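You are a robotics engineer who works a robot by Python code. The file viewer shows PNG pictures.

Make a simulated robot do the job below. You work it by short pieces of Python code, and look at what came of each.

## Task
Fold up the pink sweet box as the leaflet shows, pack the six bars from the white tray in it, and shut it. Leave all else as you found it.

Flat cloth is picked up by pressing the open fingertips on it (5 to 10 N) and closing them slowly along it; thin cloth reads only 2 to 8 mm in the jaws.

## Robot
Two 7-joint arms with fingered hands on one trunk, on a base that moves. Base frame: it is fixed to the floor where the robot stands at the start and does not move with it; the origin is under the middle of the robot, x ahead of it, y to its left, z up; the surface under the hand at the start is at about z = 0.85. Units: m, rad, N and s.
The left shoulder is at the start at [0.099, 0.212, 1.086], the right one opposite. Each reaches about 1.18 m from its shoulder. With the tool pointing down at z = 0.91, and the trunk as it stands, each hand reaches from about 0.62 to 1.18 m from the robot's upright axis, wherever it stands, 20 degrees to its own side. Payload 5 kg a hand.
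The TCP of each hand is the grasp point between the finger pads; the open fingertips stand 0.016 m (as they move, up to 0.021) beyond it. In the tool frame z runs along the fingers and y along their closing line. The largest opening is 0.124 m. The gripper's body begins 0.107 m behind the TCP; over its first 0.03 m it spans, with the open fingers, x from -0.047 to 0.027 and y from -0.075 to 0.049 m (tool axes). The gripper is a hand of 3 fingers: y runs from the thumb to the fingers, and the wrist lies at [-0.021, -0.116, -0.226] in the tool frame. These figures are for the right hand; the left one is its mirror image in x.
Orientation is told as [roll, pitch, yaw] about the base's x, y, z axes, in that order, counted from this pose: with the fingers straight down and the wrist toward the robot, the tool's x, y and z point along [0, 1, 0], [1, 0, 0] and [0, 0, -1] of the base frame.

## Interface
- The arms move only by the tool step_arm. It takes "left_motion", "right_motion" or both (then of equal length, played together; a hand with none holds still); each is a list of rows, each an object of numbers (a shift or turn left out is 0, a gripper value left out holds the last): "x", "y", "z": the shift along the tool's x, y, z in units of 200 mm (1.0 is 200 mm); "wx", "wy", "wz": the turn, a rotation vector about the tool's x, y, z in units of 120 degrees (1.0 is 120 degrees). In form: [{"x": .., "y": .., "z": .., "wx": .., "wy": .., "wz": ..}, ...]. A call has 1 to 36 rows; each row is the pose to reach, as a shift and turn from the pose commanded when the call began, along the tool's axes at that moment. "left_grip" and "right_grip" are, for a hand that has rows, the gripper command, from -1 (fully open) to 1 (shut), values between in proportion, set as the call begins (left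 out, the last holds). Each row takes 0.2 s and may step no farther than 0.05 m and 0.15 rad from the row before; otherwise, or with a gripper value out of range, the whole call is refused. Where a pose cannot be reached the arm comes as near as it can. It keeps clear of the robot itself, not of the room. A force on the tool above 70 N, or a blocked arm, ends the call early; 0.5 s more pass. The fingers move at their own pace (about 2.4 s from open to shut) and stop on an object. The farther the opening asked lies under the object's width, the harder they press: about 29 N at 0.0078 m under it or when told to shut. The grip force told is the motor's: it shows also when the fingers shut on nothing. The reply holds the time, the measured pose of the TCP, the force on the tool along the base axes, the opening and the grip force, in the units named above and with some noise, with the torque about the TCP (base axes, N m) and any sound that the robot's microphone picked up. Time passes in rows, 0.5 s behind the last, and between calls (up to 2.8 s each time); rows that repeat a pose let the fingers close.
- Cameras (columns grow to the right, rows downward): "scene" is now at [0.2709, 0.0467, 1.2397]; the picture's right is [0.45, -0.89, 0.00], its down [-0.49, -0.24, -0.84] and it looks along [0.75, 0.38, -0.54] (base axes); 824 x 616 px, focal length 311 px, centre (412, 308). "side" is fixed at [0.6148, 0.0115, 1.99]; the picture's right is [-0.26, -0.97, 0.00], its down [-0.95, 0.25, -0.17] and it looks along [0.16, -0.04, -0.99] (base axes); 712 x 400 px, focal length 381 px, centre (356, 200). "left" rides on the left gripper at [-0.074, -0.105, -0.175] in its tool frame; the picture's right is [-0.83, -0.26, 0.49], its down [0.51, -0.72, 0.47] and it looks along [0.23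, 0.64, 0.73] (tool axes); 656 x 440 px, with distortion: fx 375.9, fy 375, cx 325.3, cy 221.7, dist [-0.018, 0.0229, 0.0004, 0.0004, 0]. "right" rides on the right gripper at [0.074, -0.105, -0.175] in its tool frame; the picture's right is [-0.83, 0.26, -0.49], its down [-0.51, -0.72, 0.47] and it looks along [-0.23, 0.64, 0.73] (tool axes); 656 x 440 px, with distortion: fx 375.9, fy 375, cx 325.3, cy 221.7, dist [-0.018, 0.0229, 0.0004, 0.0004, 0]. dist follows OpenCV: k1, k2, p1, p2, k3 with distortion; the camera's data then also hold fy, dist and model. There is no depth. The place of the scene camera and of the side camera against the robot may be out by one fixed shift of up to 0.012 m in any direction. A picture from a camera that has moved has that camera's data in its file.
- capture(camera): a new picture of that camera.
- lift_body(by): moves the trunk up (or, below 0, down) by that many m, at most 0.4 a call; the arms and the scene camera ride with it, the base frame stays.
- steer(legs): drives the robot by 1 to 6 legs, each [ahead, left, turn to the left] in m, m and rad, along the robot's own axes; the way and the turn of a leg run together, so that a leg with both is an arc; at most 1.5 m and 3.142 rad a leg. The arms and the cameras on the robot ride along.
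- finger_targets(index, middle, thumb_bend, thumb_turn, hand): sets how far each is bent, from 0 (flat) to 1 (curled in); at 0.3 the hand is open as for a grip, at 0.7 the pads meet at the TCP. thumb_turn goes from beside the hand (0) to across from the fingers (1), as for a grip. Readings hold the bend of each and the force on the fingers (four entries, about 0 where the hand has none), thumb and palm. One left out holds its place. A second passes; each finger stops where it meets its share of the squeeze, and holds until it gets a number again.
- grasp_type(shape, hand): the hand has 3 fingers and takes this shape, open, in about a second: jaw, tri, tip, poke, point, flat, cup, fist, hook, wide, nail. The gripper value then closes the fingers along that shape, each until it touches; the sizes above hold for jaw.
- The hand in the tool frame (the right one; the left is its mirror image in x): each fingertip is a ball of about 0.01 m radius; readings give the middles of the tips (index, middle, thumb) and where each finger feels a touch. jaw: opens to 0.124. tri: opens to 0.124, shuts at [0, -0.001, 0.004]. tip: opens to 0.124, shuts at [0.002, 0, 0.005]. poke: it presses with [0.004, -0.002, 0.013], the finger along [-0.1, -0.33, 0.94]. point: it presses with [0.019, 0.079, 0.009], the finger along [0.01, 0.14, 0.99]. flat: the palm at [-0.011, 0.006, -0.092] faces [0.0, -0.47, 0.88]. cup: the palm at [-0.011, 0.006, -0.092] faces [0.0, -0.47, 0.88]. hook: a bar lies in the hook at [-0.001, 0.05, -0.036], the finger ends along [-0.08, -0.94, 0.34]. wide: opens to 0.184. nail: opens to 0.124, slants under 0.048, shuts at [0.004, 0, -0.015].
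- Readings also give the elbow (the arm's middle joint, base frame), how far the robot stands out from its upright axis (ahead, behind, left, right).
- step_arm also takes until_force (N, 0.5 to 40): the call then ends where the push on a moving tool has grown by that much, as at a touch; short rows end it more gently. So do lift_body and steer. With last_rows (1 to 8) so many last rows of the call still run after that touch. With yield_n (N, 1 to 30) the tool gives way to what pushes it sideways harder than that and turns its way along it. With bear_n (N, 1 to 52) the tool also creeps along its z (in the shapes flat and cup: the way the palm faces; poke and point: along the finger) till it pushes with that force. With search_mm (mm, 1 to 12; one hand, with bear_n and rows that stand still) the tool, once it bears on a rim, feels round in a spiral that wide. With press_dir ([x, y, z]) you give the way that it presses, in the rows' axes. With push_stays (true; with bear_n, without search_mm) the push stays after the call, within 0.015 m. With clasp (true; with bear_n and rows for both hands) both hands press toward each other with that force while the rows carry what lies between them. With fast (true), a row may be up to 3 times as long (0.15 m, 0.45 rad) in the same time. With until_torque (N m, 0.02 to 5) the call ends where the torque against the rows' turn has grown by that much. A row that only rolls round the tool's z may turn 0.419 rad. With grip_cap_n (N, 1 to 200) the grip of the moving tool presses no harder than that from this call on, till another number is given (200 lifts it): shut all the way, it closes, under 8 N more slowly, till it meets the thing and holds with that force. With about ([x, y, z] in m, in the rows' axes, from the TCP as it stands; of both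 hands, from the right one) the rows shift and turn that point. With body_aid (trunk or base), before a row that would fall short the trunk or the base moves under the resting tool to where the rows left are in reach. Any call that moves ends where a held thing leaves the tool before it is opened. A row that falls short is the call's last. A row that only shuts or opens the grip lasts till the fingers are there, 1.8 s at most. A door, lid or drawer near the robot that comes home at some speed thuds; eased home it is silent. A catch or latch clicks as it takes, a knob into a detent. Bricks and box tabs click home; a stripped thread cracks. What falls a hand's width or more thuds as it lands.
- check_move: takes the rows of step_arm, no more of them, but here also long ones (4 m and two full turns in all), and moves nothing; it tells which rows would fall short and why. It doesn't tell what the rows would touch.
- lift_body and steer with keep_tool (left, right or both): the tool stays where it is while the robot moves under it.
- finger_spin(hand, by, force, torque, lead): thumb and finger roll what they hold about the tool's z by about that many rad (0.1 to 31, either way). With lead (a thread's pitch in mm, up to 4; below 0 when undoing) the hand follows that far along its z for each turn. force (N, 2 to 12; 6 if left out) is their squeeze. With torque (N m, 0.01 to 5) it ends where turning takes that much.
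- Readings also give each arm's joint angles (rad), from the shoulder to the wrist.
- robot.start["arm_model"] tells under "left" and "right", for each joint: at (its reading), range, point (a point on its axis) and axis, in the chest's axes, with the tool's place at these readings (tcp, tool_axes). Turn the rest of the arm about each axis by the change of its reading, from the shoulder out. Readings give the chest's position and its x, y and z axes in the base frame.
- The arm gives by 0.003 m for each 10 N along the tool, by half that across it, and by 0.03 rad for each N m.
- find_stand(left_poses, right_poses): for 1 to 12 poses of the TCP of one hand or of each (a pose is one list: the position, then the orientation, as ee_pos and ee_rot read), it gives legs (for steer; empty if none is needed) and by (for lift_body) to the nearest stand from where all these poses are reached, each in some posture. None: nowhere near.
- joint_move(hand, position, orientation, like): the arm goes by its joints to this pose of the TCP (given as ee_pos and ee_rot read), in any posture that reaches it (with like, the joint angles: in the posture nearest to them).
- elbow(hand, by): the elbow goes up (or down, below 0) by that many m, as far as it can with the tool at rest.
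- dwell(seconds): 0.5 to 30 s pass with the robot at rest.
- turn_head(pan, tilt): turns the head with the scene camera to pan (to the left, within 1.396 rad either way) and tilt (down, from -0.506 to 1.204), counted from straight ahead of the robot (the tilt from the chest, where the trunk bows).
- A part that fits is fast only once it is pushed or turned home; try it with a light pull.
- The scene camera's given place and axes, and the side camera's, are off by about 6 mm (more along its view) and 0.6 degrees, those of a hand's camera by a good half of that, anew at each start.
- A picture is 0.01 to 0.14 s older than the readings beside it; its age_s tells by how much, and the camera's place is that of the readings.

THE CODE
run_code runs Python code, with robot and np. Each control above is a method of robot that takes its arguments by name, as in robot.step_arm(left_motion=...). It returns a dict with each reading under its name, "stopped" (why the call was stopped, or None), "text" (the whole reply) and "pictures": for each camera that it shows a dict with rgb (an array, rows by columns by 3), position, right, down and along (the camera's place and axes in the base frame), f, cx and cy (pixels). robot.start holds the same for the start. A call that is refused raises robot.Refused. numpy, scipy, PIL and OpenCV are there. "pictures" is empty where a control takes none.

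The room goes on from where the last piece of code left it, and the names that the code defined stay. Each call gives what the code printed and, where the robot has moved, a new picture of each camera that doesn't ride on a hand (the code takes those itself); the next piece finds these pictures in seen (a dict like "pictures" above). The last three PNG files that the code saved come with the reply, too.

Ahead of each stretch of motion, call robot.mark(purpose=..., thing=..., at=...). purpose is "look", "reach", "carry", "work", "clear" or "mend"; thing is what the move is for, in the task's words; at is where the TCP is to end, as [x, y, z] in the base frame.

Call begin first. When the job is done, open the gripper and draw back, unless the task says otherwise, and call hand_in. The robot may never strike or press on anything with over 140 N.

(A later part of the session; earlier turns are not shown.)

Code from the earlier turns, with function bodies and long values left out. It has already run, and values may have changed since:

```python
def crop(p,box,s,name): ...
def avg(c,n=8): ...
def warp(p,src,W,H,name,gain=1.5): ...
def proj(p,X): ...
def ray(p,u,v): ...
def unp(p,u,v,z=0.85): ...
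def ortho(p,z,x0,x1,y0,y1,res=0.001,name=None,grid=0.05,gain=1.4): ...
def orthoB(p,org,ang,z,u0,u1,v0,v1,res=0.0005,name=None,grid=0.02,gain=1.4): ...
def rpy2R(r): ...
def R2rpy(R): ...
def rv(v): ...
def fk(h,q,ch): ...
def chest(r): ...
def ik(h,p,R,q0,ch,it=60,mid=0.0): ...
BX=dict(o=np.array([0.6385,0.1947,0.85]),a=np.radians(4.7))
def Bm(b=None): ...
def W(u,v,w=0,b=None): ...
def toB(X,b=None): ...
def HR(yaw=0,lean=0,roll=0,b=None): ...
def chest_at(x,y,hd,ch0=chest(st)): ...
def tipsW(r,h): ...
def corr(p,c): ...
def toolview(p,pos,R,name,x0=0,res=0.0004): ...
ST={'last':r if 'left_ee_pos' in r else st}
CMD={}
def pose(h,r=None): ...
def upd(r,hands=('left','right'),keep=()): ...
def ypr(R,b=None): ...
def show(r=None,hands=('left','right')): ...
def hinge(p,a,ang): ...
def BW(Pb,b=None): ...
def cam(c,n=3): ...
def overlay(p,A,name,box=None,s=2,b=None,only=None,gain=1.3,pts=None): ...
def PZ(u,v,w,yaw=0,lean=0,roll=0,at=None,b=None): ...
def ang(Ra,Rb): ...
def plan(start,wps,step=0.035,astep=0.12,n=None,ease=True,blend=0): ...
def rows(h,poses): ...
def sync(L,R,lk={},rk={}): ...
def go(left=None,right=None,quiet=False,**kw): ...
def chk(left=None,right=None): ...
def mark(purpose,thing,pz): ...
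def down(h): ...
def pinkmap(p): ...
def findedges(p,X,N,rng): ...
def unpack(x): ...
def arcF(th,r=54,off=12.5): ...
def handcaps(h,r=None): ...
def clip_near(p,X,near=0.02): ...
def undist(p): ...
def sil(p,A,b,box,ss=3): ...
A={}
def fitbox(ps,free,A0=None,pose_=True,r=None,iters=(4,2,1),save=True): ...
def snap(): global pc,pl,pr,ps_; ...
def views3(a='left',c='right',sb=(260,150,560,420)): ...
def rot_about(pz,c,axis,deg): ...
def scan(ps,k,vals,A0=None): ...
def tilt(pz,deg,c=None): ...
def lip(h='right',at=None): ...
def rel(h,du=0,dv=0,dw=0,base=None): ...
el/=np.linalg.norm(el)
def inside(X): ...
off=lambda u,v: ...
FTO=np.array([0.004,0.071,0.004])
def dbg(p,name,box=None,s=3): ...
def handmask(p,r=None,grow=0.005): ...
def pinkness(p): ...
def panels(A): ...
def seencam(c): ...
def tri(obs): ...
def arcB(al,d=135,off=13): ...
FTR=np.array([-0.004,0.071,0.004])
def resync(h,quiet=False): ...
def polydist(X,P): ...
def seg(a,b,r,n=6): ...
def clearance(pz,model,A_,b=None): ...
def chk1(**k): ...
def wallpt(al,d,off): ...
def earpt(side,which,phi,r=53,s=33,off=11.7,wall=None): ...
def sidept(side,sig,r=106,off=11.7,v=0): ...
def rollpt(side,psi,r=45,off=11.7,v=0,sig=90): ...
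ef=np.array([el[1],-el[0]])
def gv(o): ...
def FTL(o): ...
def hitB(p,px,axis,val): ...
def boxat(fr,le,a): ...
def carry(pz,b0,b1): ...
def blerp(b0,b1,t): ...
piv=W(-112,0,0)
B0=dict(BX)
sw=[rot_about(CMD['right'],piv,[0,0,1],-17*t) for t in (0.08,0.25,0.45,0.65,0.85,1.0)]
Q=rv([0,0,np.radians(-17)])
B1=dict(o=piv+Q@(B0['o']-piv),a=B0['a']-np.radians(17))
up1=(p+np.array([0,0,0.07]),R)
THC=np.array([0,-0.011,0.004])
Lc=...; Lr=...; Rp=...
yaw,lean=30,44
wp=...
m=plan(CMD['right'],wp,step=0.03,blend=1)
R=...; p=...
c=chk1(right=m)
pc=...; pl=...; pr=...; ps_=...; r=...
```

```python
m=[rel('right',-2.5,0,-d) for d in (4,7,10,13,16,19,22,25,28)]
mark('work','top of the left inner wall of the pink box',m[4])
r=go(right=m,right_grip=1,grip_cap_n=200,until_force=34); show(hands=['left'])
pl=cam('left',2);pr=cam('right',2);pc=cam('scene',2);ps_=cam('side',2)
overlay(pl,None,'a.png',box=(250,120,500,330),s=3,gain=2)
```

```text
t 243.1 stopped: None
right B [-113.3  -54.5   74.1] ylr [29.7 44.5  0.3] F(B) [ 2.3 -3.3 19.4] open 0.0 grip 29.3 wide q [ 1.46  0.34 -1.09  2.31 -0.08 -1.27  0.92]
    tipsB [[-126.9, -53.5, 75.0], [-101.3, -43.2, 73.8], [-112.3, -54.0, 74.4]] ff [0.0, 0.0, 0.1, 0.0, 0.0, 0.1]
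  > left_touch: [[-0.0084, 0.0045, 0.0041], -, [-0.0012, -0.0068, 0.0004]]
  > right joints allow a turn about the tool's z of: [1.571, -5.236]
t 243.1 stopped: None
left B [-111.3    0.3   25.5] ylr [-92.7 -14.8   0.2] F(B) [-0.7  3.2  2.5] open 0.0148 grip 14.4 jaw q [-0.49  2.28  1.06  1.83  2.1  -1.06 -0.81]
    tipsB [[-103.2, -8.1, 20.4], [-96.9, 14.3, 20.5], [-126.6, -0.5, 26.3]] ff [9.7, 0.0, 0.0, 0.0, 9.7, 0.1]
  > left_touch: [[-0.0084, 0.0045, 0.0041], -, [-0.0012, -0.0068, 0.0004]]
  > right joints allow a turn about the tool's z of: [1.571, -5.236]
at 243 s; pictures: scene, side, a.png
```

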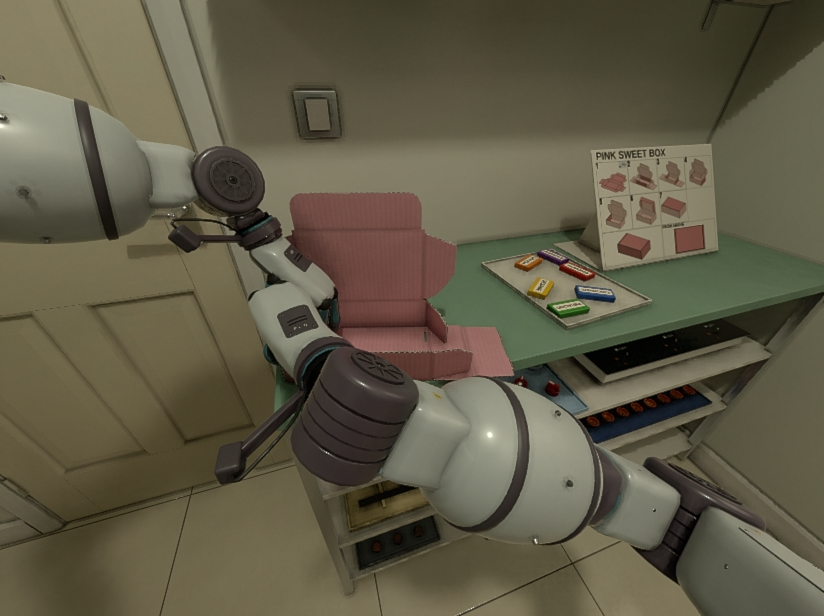

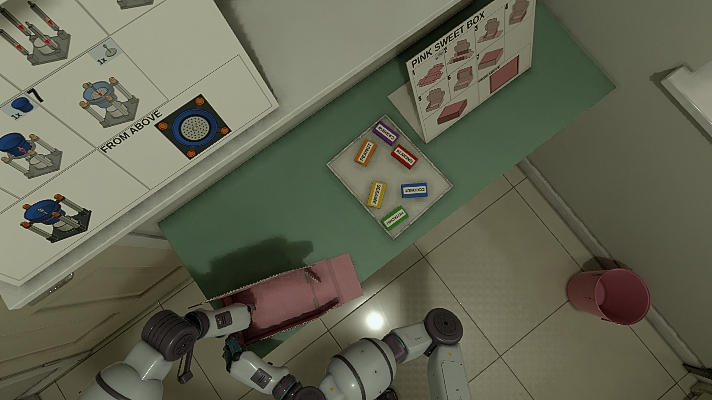

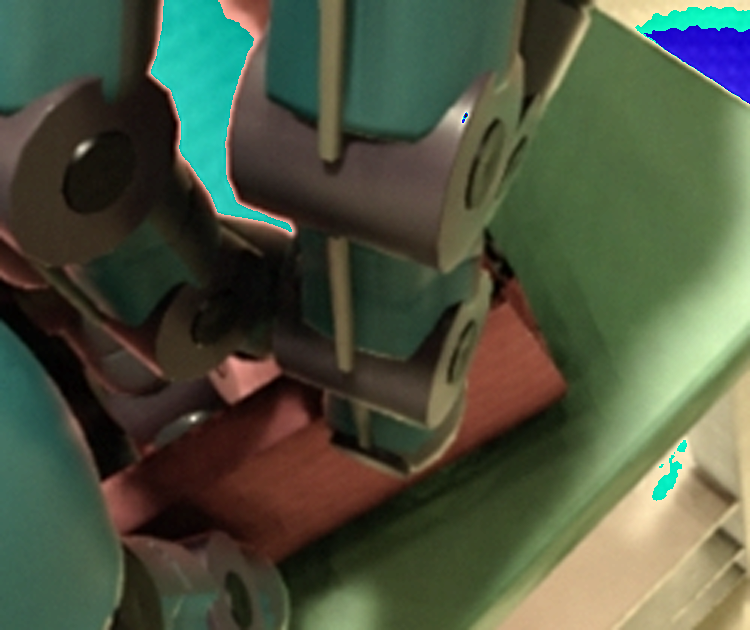

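```python
F=np.array(r['right_force'])@Bm(); Tq=np.array(r['right_wrist_torque'])@Bm(); c=toB(pose('right')[0]); print(F,Tq)
x0=c+1000*np.cross(F,Tq)/(F@F)
for w in (63,66,69): print((x0+F*(w-x0[2])/F[2]).round(1))
pr=cam('right',4); overlay(pr,None,'a.png',box=(220,260,420,440),s=4,gain=2.2)
```

```text
[ 2.333 -3.293 19.4  ] [-0.07   0.008  0.01 ]
[-115.1  -56.2   63. ]
[-114.7  -56.7   66. ]
[-114.4  -57.2   69. ]
at 243 s; pictures: a.png
```

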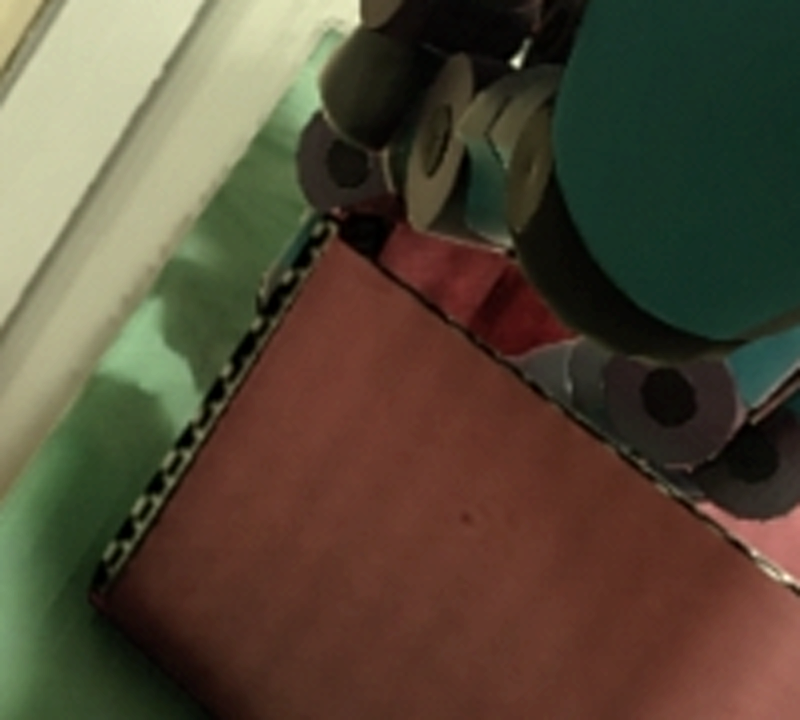

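```python
resync('right')
m=[rel('right',3,0,-d) for d in (1,4,7,10,13,16)]
mark('work','top of the left inner wall of the pink box',pose('right'))
r=go(right=m,until_force=19); show(hands=['left'])
F=np.array(r['right_force'])@Bm(); Tq=np.array(r['right_wrist_torque'])@Bm(); c=toB(pose('right')[0]); x0=c+1000*np.cross(F,Tq)/(F@F); print((x0+F*(66-x0[2])/F[2]).round(1))
pr=cam('right',4); overlay(pr,None,'a.png',box=(220,260,420,440),s=3,gain=2.2)
```

```text
right cmd [-113.4  -51.4   66.5] [29.7 42.7  0.1] meas [-113.3  -54.5   74.1] [29.7 44.5  0.3] res 0.0006
t 245.2 stopped: stopped in row 6 (right hand): the force on the tool changed by as much as was asked; the commanded pose now lies on the row's line, as far along as the tool got
right B [-110.3  -55.7   70.9] ylr [29.6 45.3  0.8] F(B) [-2.7 -0.1  7. ] open 0.0 grip 29.3 wide q [ 1.43  0.34 -1.09  2.32 -0.1  -1.25  0.91]
    tipsB [[-124.0, -51.2, 73.5], [-98.4, -44.4, 70.6], [-110.2, -52.2, 74.3]] ff [0.1, 0.0, 0.1, 0.0, 0.0, 0.1]
  > left_touch: [[-0.0085, 0.0043, 0.0062], -, [-0.0006, -0.0063, 0.0014]]
  > right joints allow a turn about the tool's z of: [1.571, -1.571]
  > heard: click, click
  > stopped in row 6 (right hand): the force on the tool changed by as much as was asked; the commanded pose now lies on the row's line, as far along as the tool got
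t 245.2 stopped: stopped in row 6 (right hand): the force on the tool changed by as much as was asked; the commanded pose now lies on the row's line, as far along as the tool got
left B [-111.     0.7   24.7] ylr [-92.8 -14.8   0.1] F(B) [1.1 1.  1.9] open 0.0151 grip 14.8 jaw q [-0.49  2.28  1.06  1.83  2.1  -1.06 -0.82]
    tipsB [[-101.7, -7.9, 18.9], [-96.5, 14.8, 19.6], [-126.2, -0.0, 25.7]] ff [10.4, 0.0, 0.0, 0.1, 9.3, 0.1]
  > left_touch: [[-0.0085, 0.0043, 0.0062], -, [-0.0006, -0.0063, 0.0014]]
  > right joints allow a turn about the tool's z of: [1.571, -1.571]
  > heard: click, click
  > stopped in row 6 (right hand): the force on the tool changed by as much as was asked; the commanded pose now lies on the row's line, as far along as the tool got
[-114.4  -58.5   66. ]
at 245 s; pictures: scene, side, a.png
```

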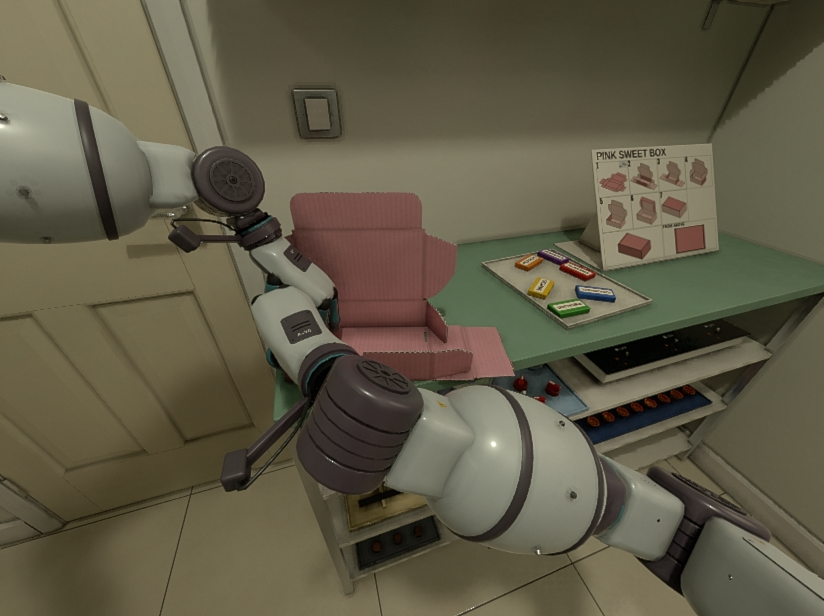

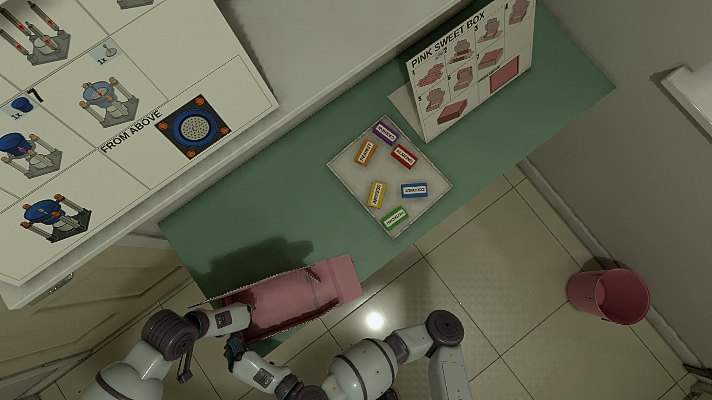

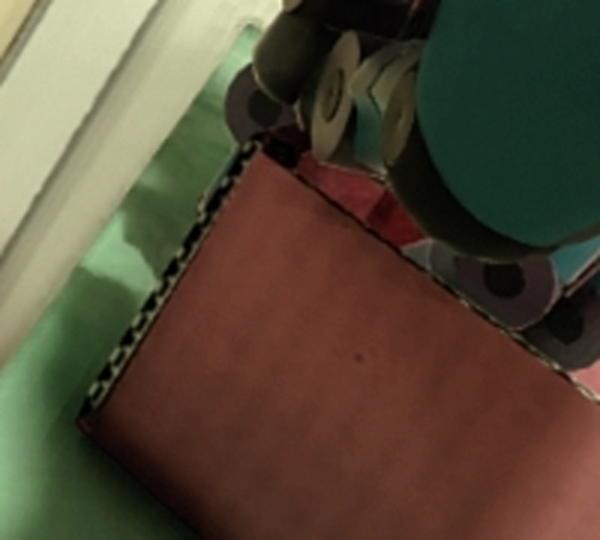

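```python
resync('right'); resync('left')
piv=W(-112,0,0); B0=dict(BX); Q=rv([0,0,np.radians(-4.2)]); B1=dict(o=piv+Q@(B0['o']-piv),a=B0['a']-np.radians(4.2))
for nm,q in (('FL',(-118,-70)),('FR',(115,-69)),('flap',(247,-64)),('flap2',(180,-70))): print(nm,inside(W(*q,0,B1)).round())
TH42=np.array([0,-0.031,0.004])
def earpath(yw,b=None):
    E=[PZ(*earpt('R','f',-8,r=52,s=34,off=13,wall=86),yw,0,68,at=TH42,b=b)]
    for phi,r_,y_ in ((15,52,yw),(38,52,yw),(58,50,yw)): E.append(PZ(*earpt('R','f',phi,r=r_,s=32,off=13,wall=88),y_,0,68,at=TH42,b=b))
    E+=[PZ(138,0,35,yw/2,0,68,b=b),PZ(115,0,35,0,0,68,b=b),PZ(86,0,35,0,0,68,b=b)]
    return E
for yw in (-20,-14):
    E=earpath(yw,B1)
    wpR=[rel('right',4,-12,28),PZ(-10,-72,120,22,32,18,b=B1),PZ(110,-56,118,2,8,52,b=B1),(E[0][0]+np.array([0,0,0.062]),E[0][1])]
    mR=plan(CMD['right'],wpR,step=0.035,blend=1); m2=plan(mR[-1],E,step=0.03)
    print(yw,len(mR),chk1(right=mR+m2),[toB(p+R@np.array([-0.004,0.031,0.004]),B1).round().tolist() for p,R in E])
# lift of the flap with the open jaw
for lean0 in (60,50):
    L=[PZ(150,-10,45,10,10,50,b=B1),PZ(275,-60,40,60,35,15,at=FTR,b=B1),PZ(285,-60,-38,88,lean0,0,at=FTR,b=B1),PZ(212,-58,-40,88,lean0,0,at=FTR,b=B1),PZ(200,-25,66,90,45,0,at=FTR,b=B1),PZ(70,0,91,90,23,0,at=np.array([-0.004,0.038,0.005]),b=B1),PZ(112,0,33,90,-15,0,b=B1)]
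    print(lean0,chk1(right=[wpR[1],wpR[2],E[-1]]+L))
```

```text
right cmd [-110.1  -55.4   67.8] [29.1 45.9  1.5] meas [-110.3  -55.7   70.9] [29.6 45.3  0.8] res 0.0013
left cmd [-112.3    1.4   23.8] [-91.8 -15.3   0.8] meas [-111.     0.7   24.7] [-92.8 -14.8   0.1] res 0.0008
FL [69. 11.]
FR [ -8. 231.]
flap [-48. 357.]
flap2 [-31. 292.]
-20 16 right hand would fall short: row 14, 15, 16, 17, 18, 19 (row 14: joint 4 at its end (1 is at the shoulder); short by 0.004 m and 0.035 rad; another posture of the arm rea [[185.0, -34.0, 29.0], [189.0, -12.0, 28.0], [185.0, 9.0, 29.0], [173.0, 23.0, 30.0], [141.0, 31.0, 30.0], [113.0, 31.0, 30.0], [84.0, 31.0, 30.0]]
-14 15 every row is in reach [[179.0, -32.0, 29.0], [183.0, -10.0, 28.0], [179.0, 11.0, 29.0], [167.0, 25.0, 30.0], [140.0, 31.0, 30.0], [113.0, 31.0, 30.0], [84.0, 31.0, 30.0]]
60 every row is in reach
50 every row is in reach
at 245 s; pictures: scene, side
```

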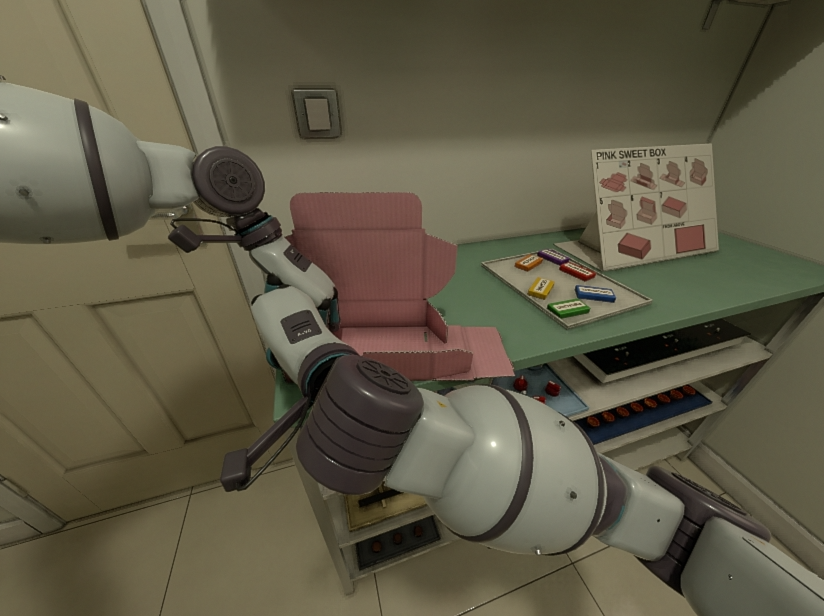

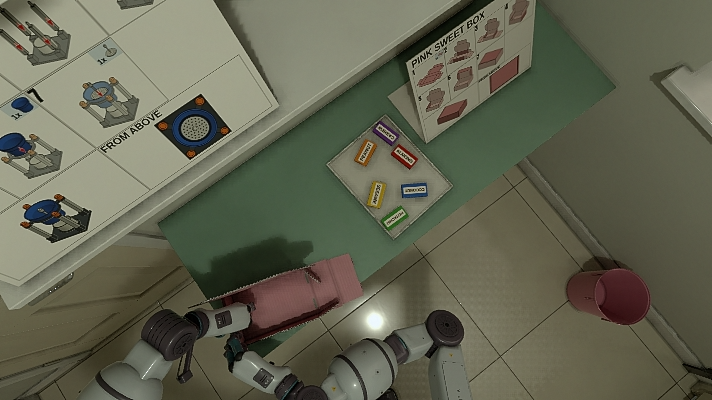

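```python
n=len(mR)
tt=np.clip((np.arange(1,n+1)-5)/5,0,1)
mL=[rot_about(rel('left',0,0,1.0*min(1,t*3)),W(-112,1,0),[0,0,1],-5*t) for t in tt]
mark('reach','right ears of the pink box',mR[-1])
r=go(left=mL,right=mR,right_grip=1-2*42/184,left_grip=1,grip_cap_n=25,quiet=True); BX.update(B1)
hold=PZ(-20,0,10,-90,-6,at=FTO)
m=[CMD['left']]*2+plan(CMD['left'],[PZ(-20,0,15,-90,-6,at=FTO)],n=7)+[PZ(-20,0,13,-90,-6,at=FTO),hold]
mark('reach','base of the pink box',hold)
r=go(left=m,left_grip=-1,grip_cap_n=200)
mark('work','base of the pink box',hold)
r=go(left=[hold]*4,bear_n=24,press_dir=down('left'),push_stays=True); show(hands=['right'])
V=snap(); A.update(efR=10,ebR=52,f=86,b=86)
fitbox([pl,pc,ps_,pr],['b']); fitbox([pl,pc,ps_,pr],['b'])
print(np.degrees(BX['a']),inside(BX['o']))
overlay(pr,A,'a.png',s=1); overlay(pc,A,'b.png',box=(250,260,560,400),s=4)
```

```text
t 256.1 stopped: None
left B [-90.7  -4.5  21.7] ylr [-90.6  -5.5  -0.5] F(B) [ 0.1 -0.8  0.5] open 0.1164 grip 0.0 jaw q [-0.56  2.24  1.12  1.83  2.21 -1.   -0.93]
    tipsB [[-19.8, -14.2, 10.9], [-19.2, 10.6, 10.9], [-162.4, -4.0, 26.5]] ff [0.1, 0.2, 0.1, 0.1, 0.0, 0.0]
  > left joints allow a turn about the tool's z of: [1.571, -2.967]
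t 257.5 stopped: None
left B [-89.6  -4.5  17.9] ylr [-90.5  -3.    0.2] F(B) [-2.7  0.2 20. ] open 0.1157 grip 0.1 jaw q [-0.58  2.22  1.13  1.84  2.22 -0.98 -0.96]
    tipsB [[-18.2, -14.1, 10.1], [-18.2, 10.0, 10.1], [-161.5, -4.2, 19.5]] ff [0.0, 20.4, 0.1, 0.0, 0.0, 0.0]
  > left_touch: [-, [0.0107, 0.0728, 0.0156], -]
  > left joints allow a turn about the tool's z of: [1.745, -2.967]
t 257.5 stopped: None
right B [173.  -63.7 100.7] ylr [-14.2  -0.3  66.7] F(B) [ 0.4 -0.4  0.7] open 0.041 grip 0.0 wide q [ 0.86  0.64 -0.12  2.51  0.76 -1.16  1.53]
    tipsB [[172.8, -31.4, 106.6], [182.1, -34.3, 84.7], [161.7, -95.2, 98.9]] ff [0.1, 0.0, 0.0, 0.1, 0.0, 0.0]
  > left_touch: [-, [0.0107, 0.0728, 0.0156], -]
  > left joints allow a turn about the tool's z of: [1.745, -2.967]
shift [ -0.2 -18.5] turn -7.62 {'b': 90.8} info [3.97 4.25 3.37 6.09]
shift [  2.9 -10.8] turn -6.54 {'b': 91.3} info [4.28 4.81 3.33 7.9 ]
-11.685089329783448 [ 67.   136.67]
at 259 s; pictures: scene, side, a.png, b.png
```

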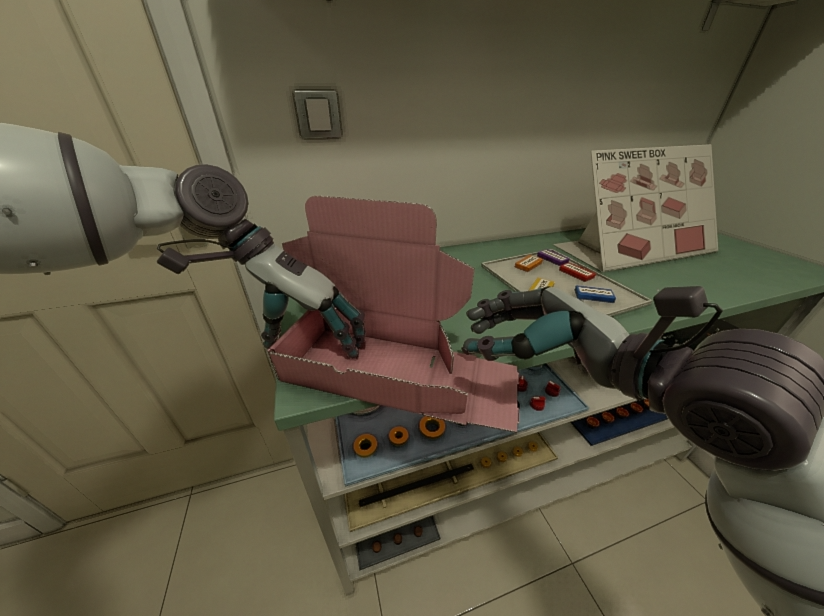

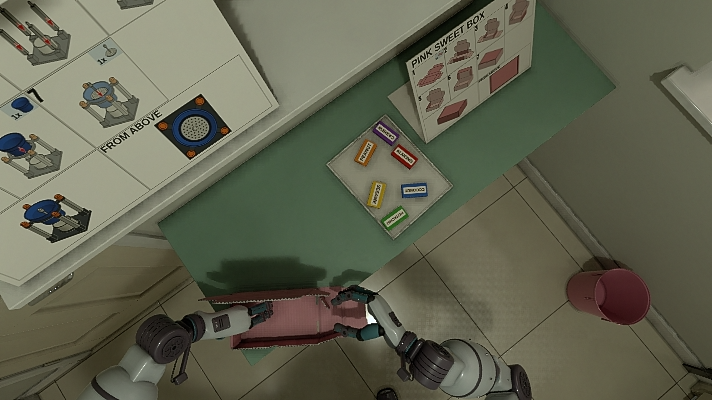

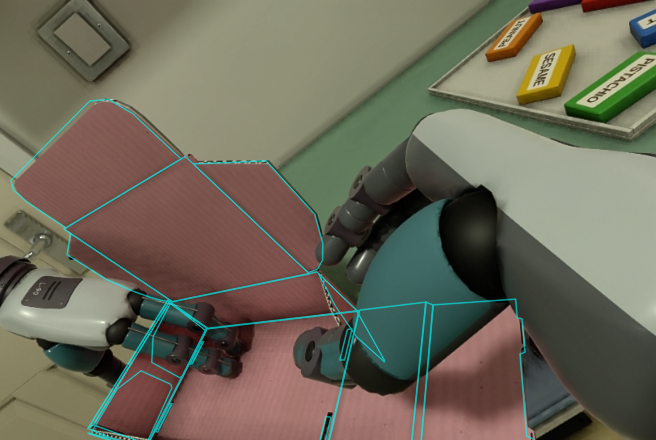

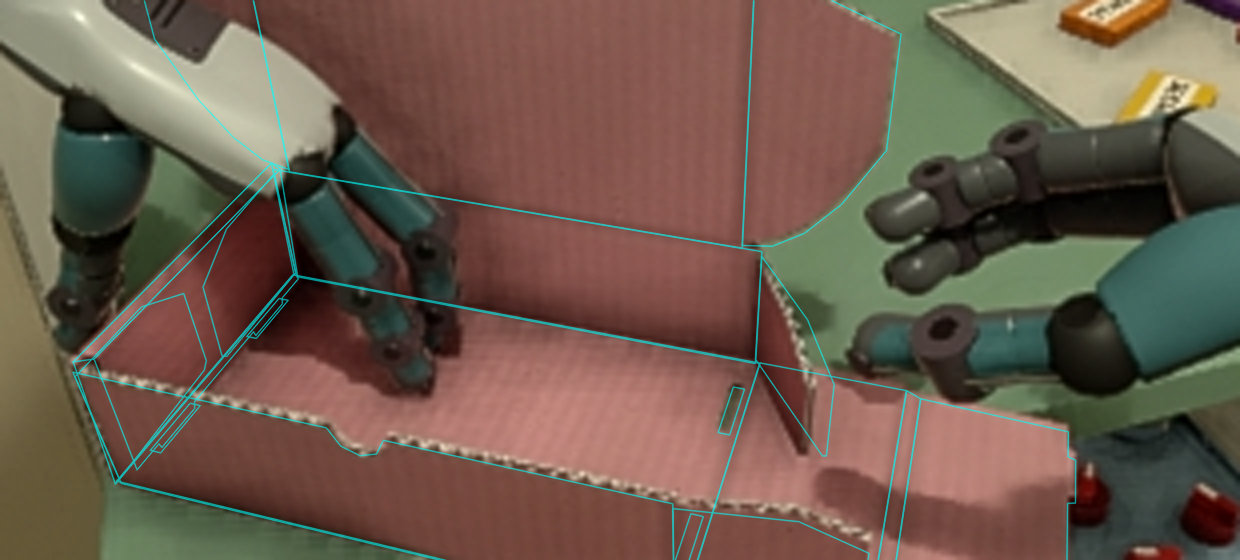

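```python
resync('left')
A['ebR']=62
p,R=CMD['left']; ft=p+R@np.array(FTO)
d=np.r_[el,0]*0.050+np.r_[ef,0]*0.008
tg=rot_about((p,R@rv([0,np.radians(0.8),0])),ft,[0,0,1],4); tg=(tg[0]+d,tg[1])
m=plan(CMD['left'],[tg],n=6); m+=[m[-1]]*2
c=chk1(left=m); print(c)
mark('carry','pink box',tg)
r=go(left=m,bear_n=18,press_dir=down('left'),push_stays=True,quiet=True); BX['o']=BX['o']+d
V=snap()
fitbox([pl,pc,ps_,pr],['b']); fitbox([pl,pc,ps_,pr],['b']); show()
print(np.degrees(BX['a']),inside(BX['o']))
overlay(pr,A,'a.png',s=1); overlay(pc,A,'b.png',box=(250,230,560,420),s=4)
```

```text
left cmd [-94.9   2.1   6.5] [-76.5  -5.9  -0.6] meas [-94.2   2.1  17.9] [-76.3  -3.    0.2] res 0.0012
every row is in reach
shift [ 4.6 -5.7] turn 2.56 {'b': 91.2} info [3.86 5.45 3.96 6.17]
shift [-0.  0.] turn 0.01 {'b': 91.1} info [3.81 5.37 4.04 6.18]
t 261.4 stopped: None
left B [-93.9   8.2  18.1] ylr [-75.7  -2.9   1.1] F(B) [ 4.3 -0.4 18.7] open 0.1161 grip 0.0 jaw q [-0.6   2.26  1.13  1.73  2.24 -0.97 -0.97]
    tipsB [[-22.5, 17.2, 10.3], [-29.7, 43.9, 10.0], [-163.5, -9.8, 19.7]] ff [0.0, 18.5, 0.0, 0.1, 0.1, 0.0]
right B [191.5 -40.  101.5] ylr [-2.6 -0.3 66.7] F(B) [-0.6 -0.2 -0.8] open 0.041 grip 0.1 wide q [ 0.86  0.64 -0.12  2.51  0.76 -1.16  1.53]
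    tipsB [[184.7, -8.4, 107.4], [194.4, -9.4, 85.5], [186.7, -73.1, 99.7]] ff [0.0, 0.0, 0.1, 0.0, 0.0, 0.0]
  > left_touch: [-, [0.0126, 0.0752, 0.0146], -]
  > left joints allow a turn about the tool's z of: [1.396, -2.793]
-9.111488880184965 [109.727 145.287]
at 263 s; pictures: scene, side, a.png, b.png
```

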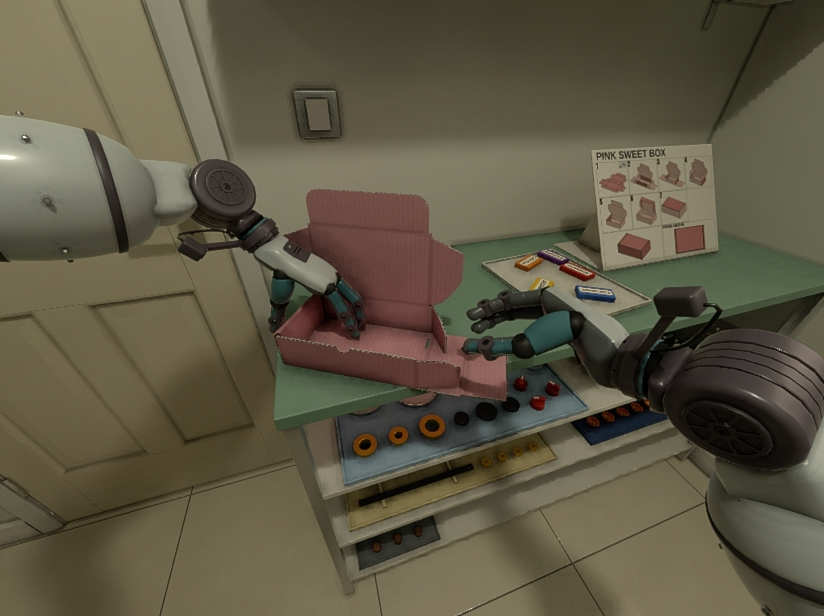

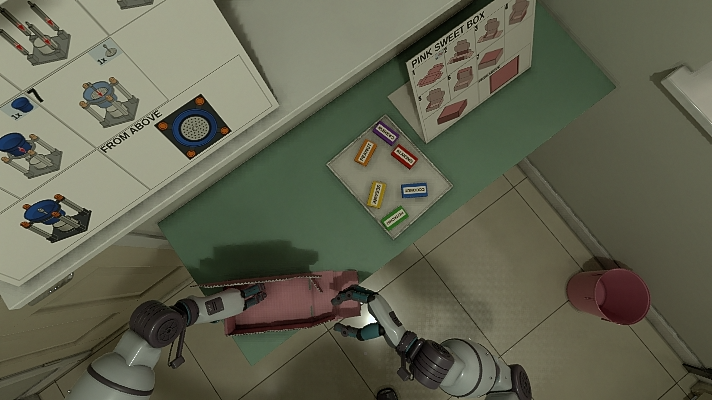

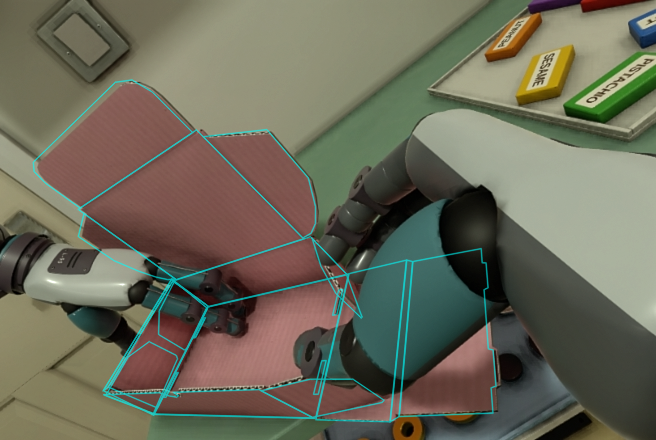

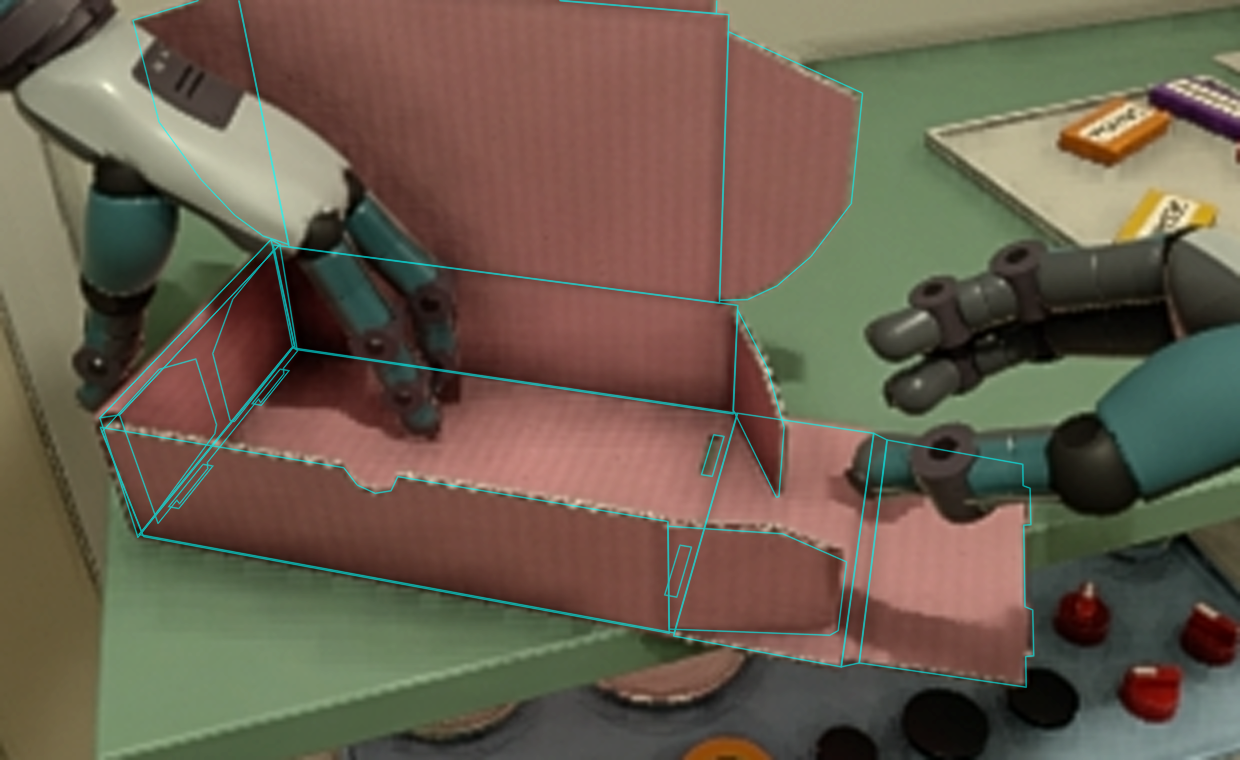

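```python
resync('right'); A.update(f=88,efR=13)
tj42=np.array(ST['last']['right_fingertips']); print(tj42)
def jawmodel(t):
    # t: tips; simple knuckle model
    o=(t[0][1]+t[1][1])/2; pip=0.036+0.53*o; dip=0.020+0.74*o; ot=-t[2][1]; ip=0.016+0.80*ot; mcp=0.030+0.36*ot
    M={}
    for k,tt in (('idx',t[0]),('mid',t[1])):
        x=tt[0]; M[k]=seg(tt,[x,dip,-0.019],10,3)+seg([x,dip,-0.019],[x,pip,-0.05],12,3)+seg([x,pip,-0.05],[x*1.1,0.045,-0.097],12,4)
    M['th']=seg(t[2],[0,-ip,-0.022],11,3)+seg([0,-ip,-0.022],[0,-mcp,-0.06],12.5,4)+seg([0,-mcp,-0.06],[0,-0.025,-0.115],19,4)
    return M
J42=jawmodel(tj42); TH42=tj42[2]
for yw in (-3,2):
    E=earpath(yw); top=(E[0][0]+np.array([0,0,0.045]),E[0][1])
    print(yw,chk1(right=plan(CMD['right'],[top]+E,step=0.02)))
    for P,(a_,b_) in zip([top]+E,((13,62),(13,62),(15,62),(38,62),(58,62),(72,72),(100,100),(139,139))): print(clearance(P,J42,{**A,'efR':a_,'ebR':b_}))
```

```text
right cmd [189.1 -38.6 101. ] [-2.5 -0.2 67. ] meas [191.5 -40.  101.5] [-2.6 -0.3 66.7] res 0.0017
[[ 0.009  0.031  0.005]
 [-0.015  0.031  0.005]
 [-0.001 -0.033  0.004]]
-3 right hand would fall short: row 2, 3, 4 (row 2: joint 4 at its end (1 is at the shoulder); short by 0.008 m and 0.0 rad; another posture of the arm reaches the last pose
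{'idx': (33.2, 'efR'), 'mid': (21.7, 'efR'), 'th': (23.5, 'efR')}
{'idx': (20.1, 'efR'), 'mid': (6.2, 'sR'), 'th': (19.4, 'efR')}
{'idx': (15.9, 'ebR'), 'mid': (5.7, 'sR'), 'th': (0.5, 'efR')}
{'idx': (6.6, 'ebR'), 'mid': (6.5, 'sR'), 'th': (0.5, 'efR')}
{'idx': (2.4, 'ebR'), 'mid': (6.9, 'sR'), 'th': (0.5, 'efR')}
{'idx': (-6.2, 'ebR'), 'mid': (2.2, 'ebR'), 'th': (-4.4, 'efR')}
{'idx': (-11.2, 'ebR'), 'mid': (-2.0, 'ebR'), 'th': (-7.7, 'efR')}
{'idx': (-6.6, 'ebR'), 'mid': (0.1, 'ebR'), 'th': (-4.7, 'efR')}
2 every row is in reach
{'idx': (32.2, 'efR'), 'mid': (22.1, 'efR'), 'th': (23.5, 'efR')}
{'idx': (21.0, 'efR'), 'mid': (6.2, 'sR'), 'th': (19.4, 'efR')}
{'idx': (11.9, 'ebR'), 'mid': (5.7, 'sR'), 'th': (0.5, 'efR')}
{'idx': (1.1, 'ebR'), 'mid': (6.5, 'sR'), 'th': (0.5, 'efR')}
{'idx': (-2.7, 'ebR'), 'mid': (5.2, 'ebR'), 'th': (0.5, 'efR')}
{'idx': (-7.6, 'ebR'), 'mid': (1.0, 'ebR'), 'th': (-3.0, 'efR')}
{'idx': (-11.2, 'ebR'), 'mid': (-2.0, 'ebR'), 'th': (-7.7, 'efR')}
{'idx': (-6.6, 'ebR'), 'mid': (0.1, 'ebR'), 'th': (-4.7, 'efR')}
at 263 s; pictures: scene, side
```

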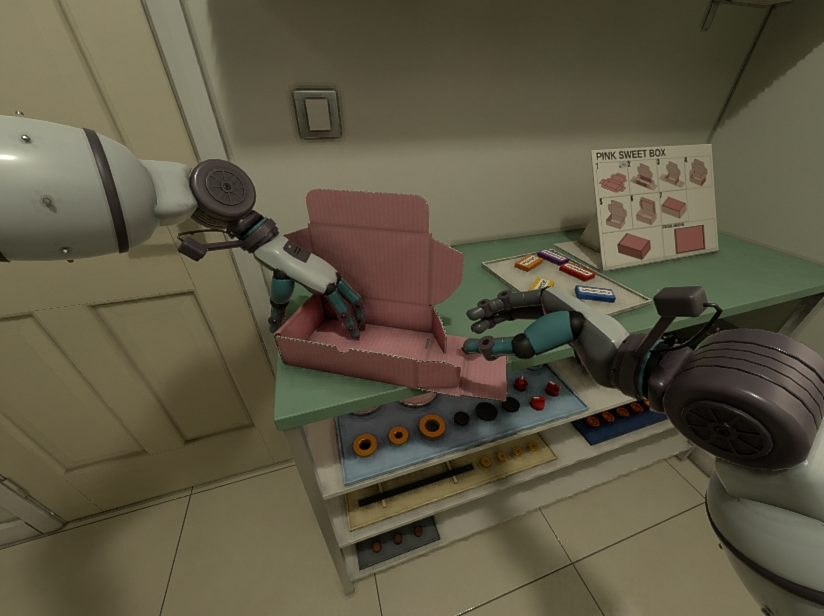

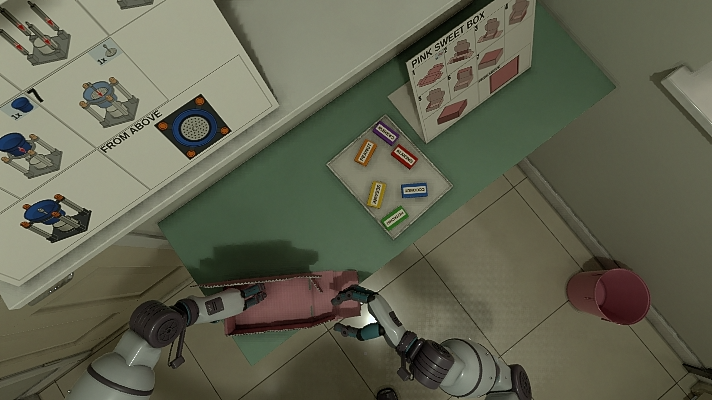

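```python
E=[PZ(*earpt('R','f',-3,r=52,s=35,off=13,wall=88),3,0,68,at=TH42)]
for phi,r_,y_ in ((15,52,1),(38,52,-5),(58,51,-7)): E.append(PZ(*earpt('R','f',phi,r=r_,s=34,off=13,wall=88),y_,0,68,at=TH42))
E+=[PZ(140,0,36,-5,0,68),PZ(115,0,36,-3,0,68),PZ(88,0,36,-3,0,68)]
top=(E[0][0]+np.array([0,0,0.042]),E[0][1])
m=plan(CMD['right'],[top]+E,step=0.017,astep=0.08)
c=chk1(right=m); print(len(m),c)
if 'every row' in c:
    mark('work','right ears of the pink box',m[-1])
    r=go(right=m); r=upd(robot.dwell(seconds=1.5),hands=()); show()
    V=snap(); A.update(efR=140,ebR=140)
    fitbox([pl,pc,ps_,pr],['b'])
    overlay(pc,A,'b.png',box=(250,270,560,420),s=4)
```

```text
15 every row is in reach
t 267.0 stopped: None
right B [88.8 -1.4 38. ] ylr [-3.1 -0.1 67.7] F(B) [ 0.7 -0.3  0.1] open 0.0416 grip 0.2 wide q [ 0.89  0.4  -0.33  2.33  0.5  -1.1   1.46]
    tipsB [[82.8, 28.4, 44.3], [91.8, 29.3, 22.1], [83.7, -34.4, 36.2]] ff [0.5, 0.2, 0.1, 0.0, 0.7, 0.1]
  > left_touch: [-, [0.0163, 0.074, 0.0154], -]
  > right_touch: [[0.0145, 0.0391, 0.0093], -, [0.0039, -0.0412, 0.0078]]
  > right joints allow a turn about the tool's z of: [1.745, -6.109]
t 268.5 stopped: None
left B [-96.8   9.1  19.2] ylr [-74.7  -3.4   1.4] F(B) [-4.9 -0.3 18. ] open 0.1219 grip 0.0 jaw q [-0.59  2.26  1.13  1.73  2.23 -0.96 -0.96]
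    tipsB [[-25.6, 19.4, 10.8], [-33.1, 43.5, 10.1], [-166.0, -10.2, 21.3]] ff [0.1, 18.0, 0.0, 0.0, 0.0, 0.0]
right B [88.6 -1.2 38. ] ylr [-3.1 -0.1 67.7] F(B) [ 1.1 -0.5  0.5] open 0.0419 grip 0.0 wide q [ 0.89  0.4  -0.33  2.33  0.5  -1.1   1.46]
    tipsB [[81.8, 30.1, 43.8], [91.6, 29.4, 22.1], [83.2, -34.2, 36.7]] ff [0.6, 0.1, 0.0, 0.0, 0.7, 0.1]
  > left_touch: [-, [0.0164, 0.0749, 0.015], -]
  > right_touch: [[0.0141, 0.0391, 0.009], -, [0.0053, -0.0431, 0.0078]]
shift [-0.7 -0.7] turn -0.27 {'b': 90.9} info [3.93 4.69 3.06 5.16]
at 269 s; pictures: scene, side, b.png
```

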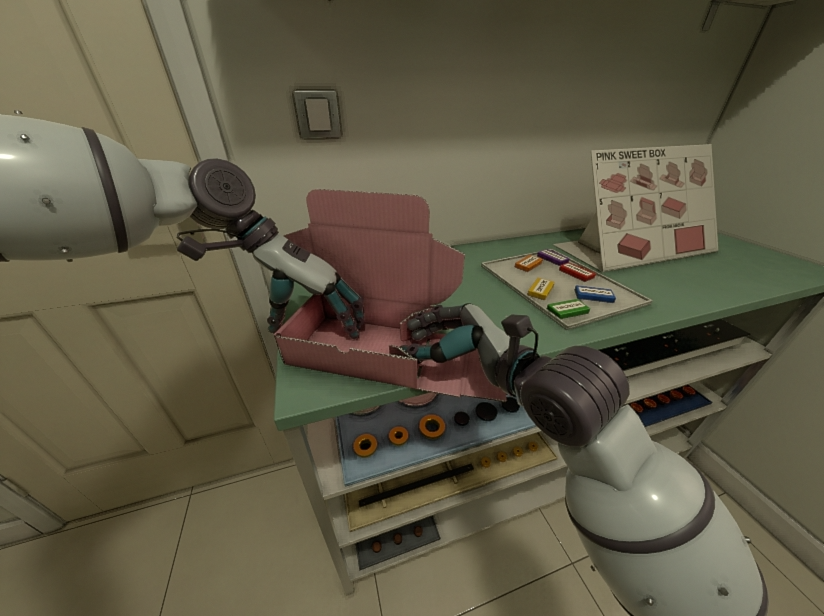

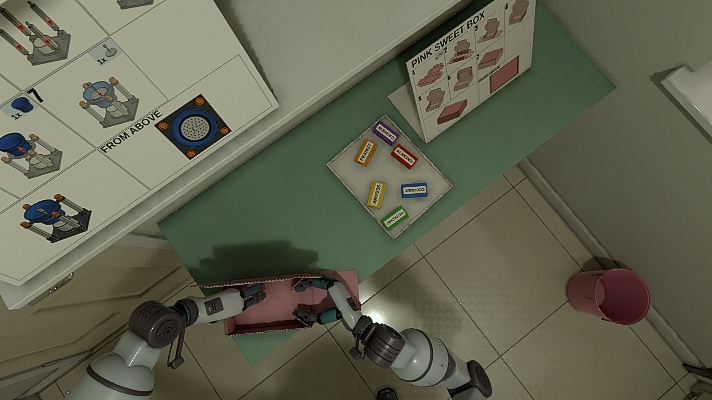

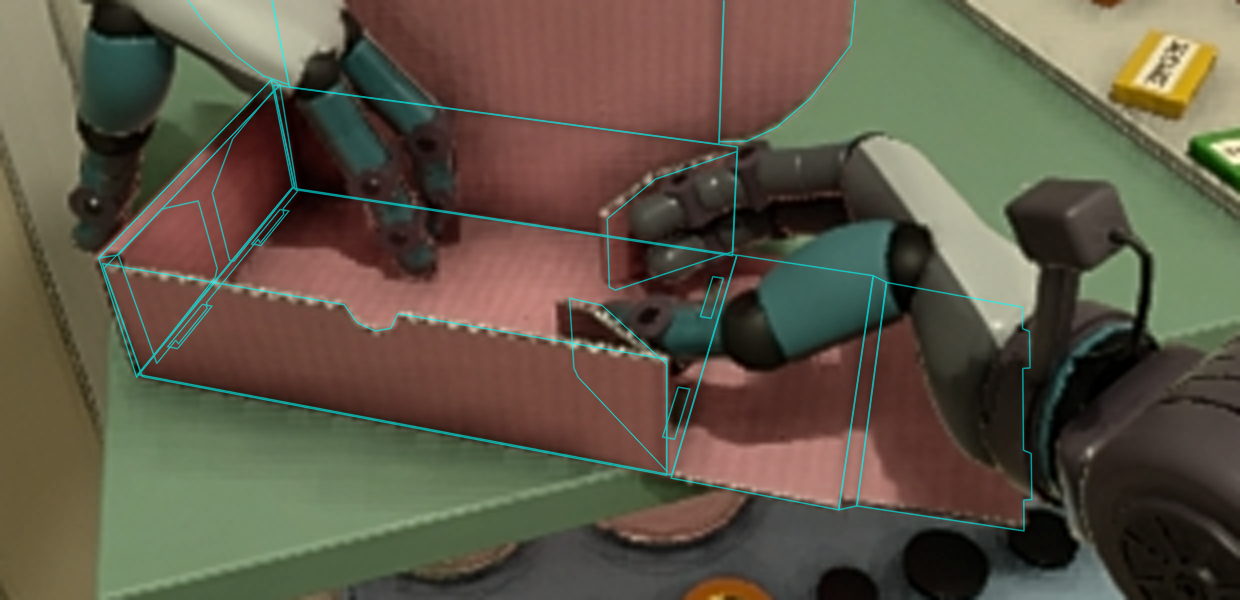

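```python
def tipsO(o,h='right'):
    y=(o+21)/2000; m=1 if h=='right' else -1; z=0.005 if o<110 else 0.003
    return np.array([[m*0.009,y,z],[-m*0.016,y,z],[0,-y,z-0.001]])
OP=104; t104=tipsO(OP); F104=t104[:2].mean(0); J104=jawmodel(t104)
A.update(efR=80,ebR=80)
wp=[PZ(160,0,44,0,0,66),PZ(245,-8,66,32,22,42,at=F104),PZ(292,-30,28,72,52,10,at=F104),PZ(288,-34,-40,90,62,0,at=F104),PZ(213,-34,-44,90,62,0,at=F104)]
m1=plan(CMD['right'],wp,step=0.028,astep=0.125,blend=1)
def tabclear(pz,model):
    pts=[(pz[0]+pz[1]@p,r) for k in model for p,r in model[k]]; out=[]
    for X,rr in pts:
        f=inside(X)[0]; dz=max(0,(X[2]-0.85)*1000); out.append(np.hypot(max(0,-f),dz)-rr)
    return round(min(out))
for i,P in enumerate(m1):
    J=jawmodel(tipsO(min(OP,42+(i+1)*10))); c=clearance(P,J,A); print(i,toB(P[0]).round(),min(c.values()),tabclear(P,J))
def flapangle(pz,model,key='sR',lo=0):
    for s in np.arange(lo,100,2.):
        if min(v[0] for v in clearance(pz,model,{**A,key:s}).values() if v[1] in('sR','iR','pR') or True)>-0.5:
            tip=toB(pz[0]+pz[1]@model['mid'][0][0]); ang_=np.degrees(np.arctan2(tip[2],tip[0]-115.2))
            if s>ang_: return s
    return None
up=[PZ(*sidept('R',s,r_,off=o,v=v),90,l,at=F104) for s,r_,o,v,l in ((5,100,27,-34,62),(20,102,18,-30,58),(35,104,14,-22,52),(50,106,13,-12,45))]
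for P in up: print(toB(P[0]+P[1]@F104).round(),flapangle(P,J104),tabclear(P,J104))
m2=plan(m1[-1],up,step=0.016); print(len(m1),len(m2),chk1(right=m1+m2))
```

```text
0 [101.   1.  37.] (-13.4, 'ebR') 14
1 [121.   1.  40.] (-9.7, 'efR') 16
2 [145.  -1.  42.] (8.4, 'ebR') 19
3 [169.  -6.  44.] (17.2, 'sR') 23
4 [190. -15.  45.] (23.0, 'pR') 29
5 [209. -25.  46.] (24.1, 'iR') 35
6 [229. -34.  46.] (27.4, 'iR') 40
7 [249. -44.  47.] (36.4, 'iR') 45
8 [267. -53.  46.] (42.5, 'iR') 49
9 [281. -56.  41.] (42.9, 'iR') 52
10 [291. -55.  32.] (41.6, 'iR') 52
11 [300. -53.  21.] (39.5, 'iR') 51
12 [309. -51.  10.] (38.5, 'iR') 51
13 [318. -49.  -1.] (38.3, 'iR') 51
14 [325. -47. -13.] (35.1, 'iR') 52
15 [329. -44. -31.] (29.8, 'iR') 50
16 [327. -42. -56.] (27.9, 'iR') 49
17 [319. -39. -79.] (32.7, 'iR') 47
18 [302. -38. -91.] (31.5, 'iR') 39
19 [279. -37. -95.] (18.6, 'iR') 26
20 [259. -37. -96.] (9.1, 'iR') 16
21 [247. -37. -97.] (2.4, 'iR') 10
[217. -34. -18.] 8.0 12
[217. -30.  18.] 24.0 18
[208. -22.  48.] 38.0 42
[193. -12.  73.] 52.0 40
22 11 every row is in reach
at 269 s; pictures: scene, side
```

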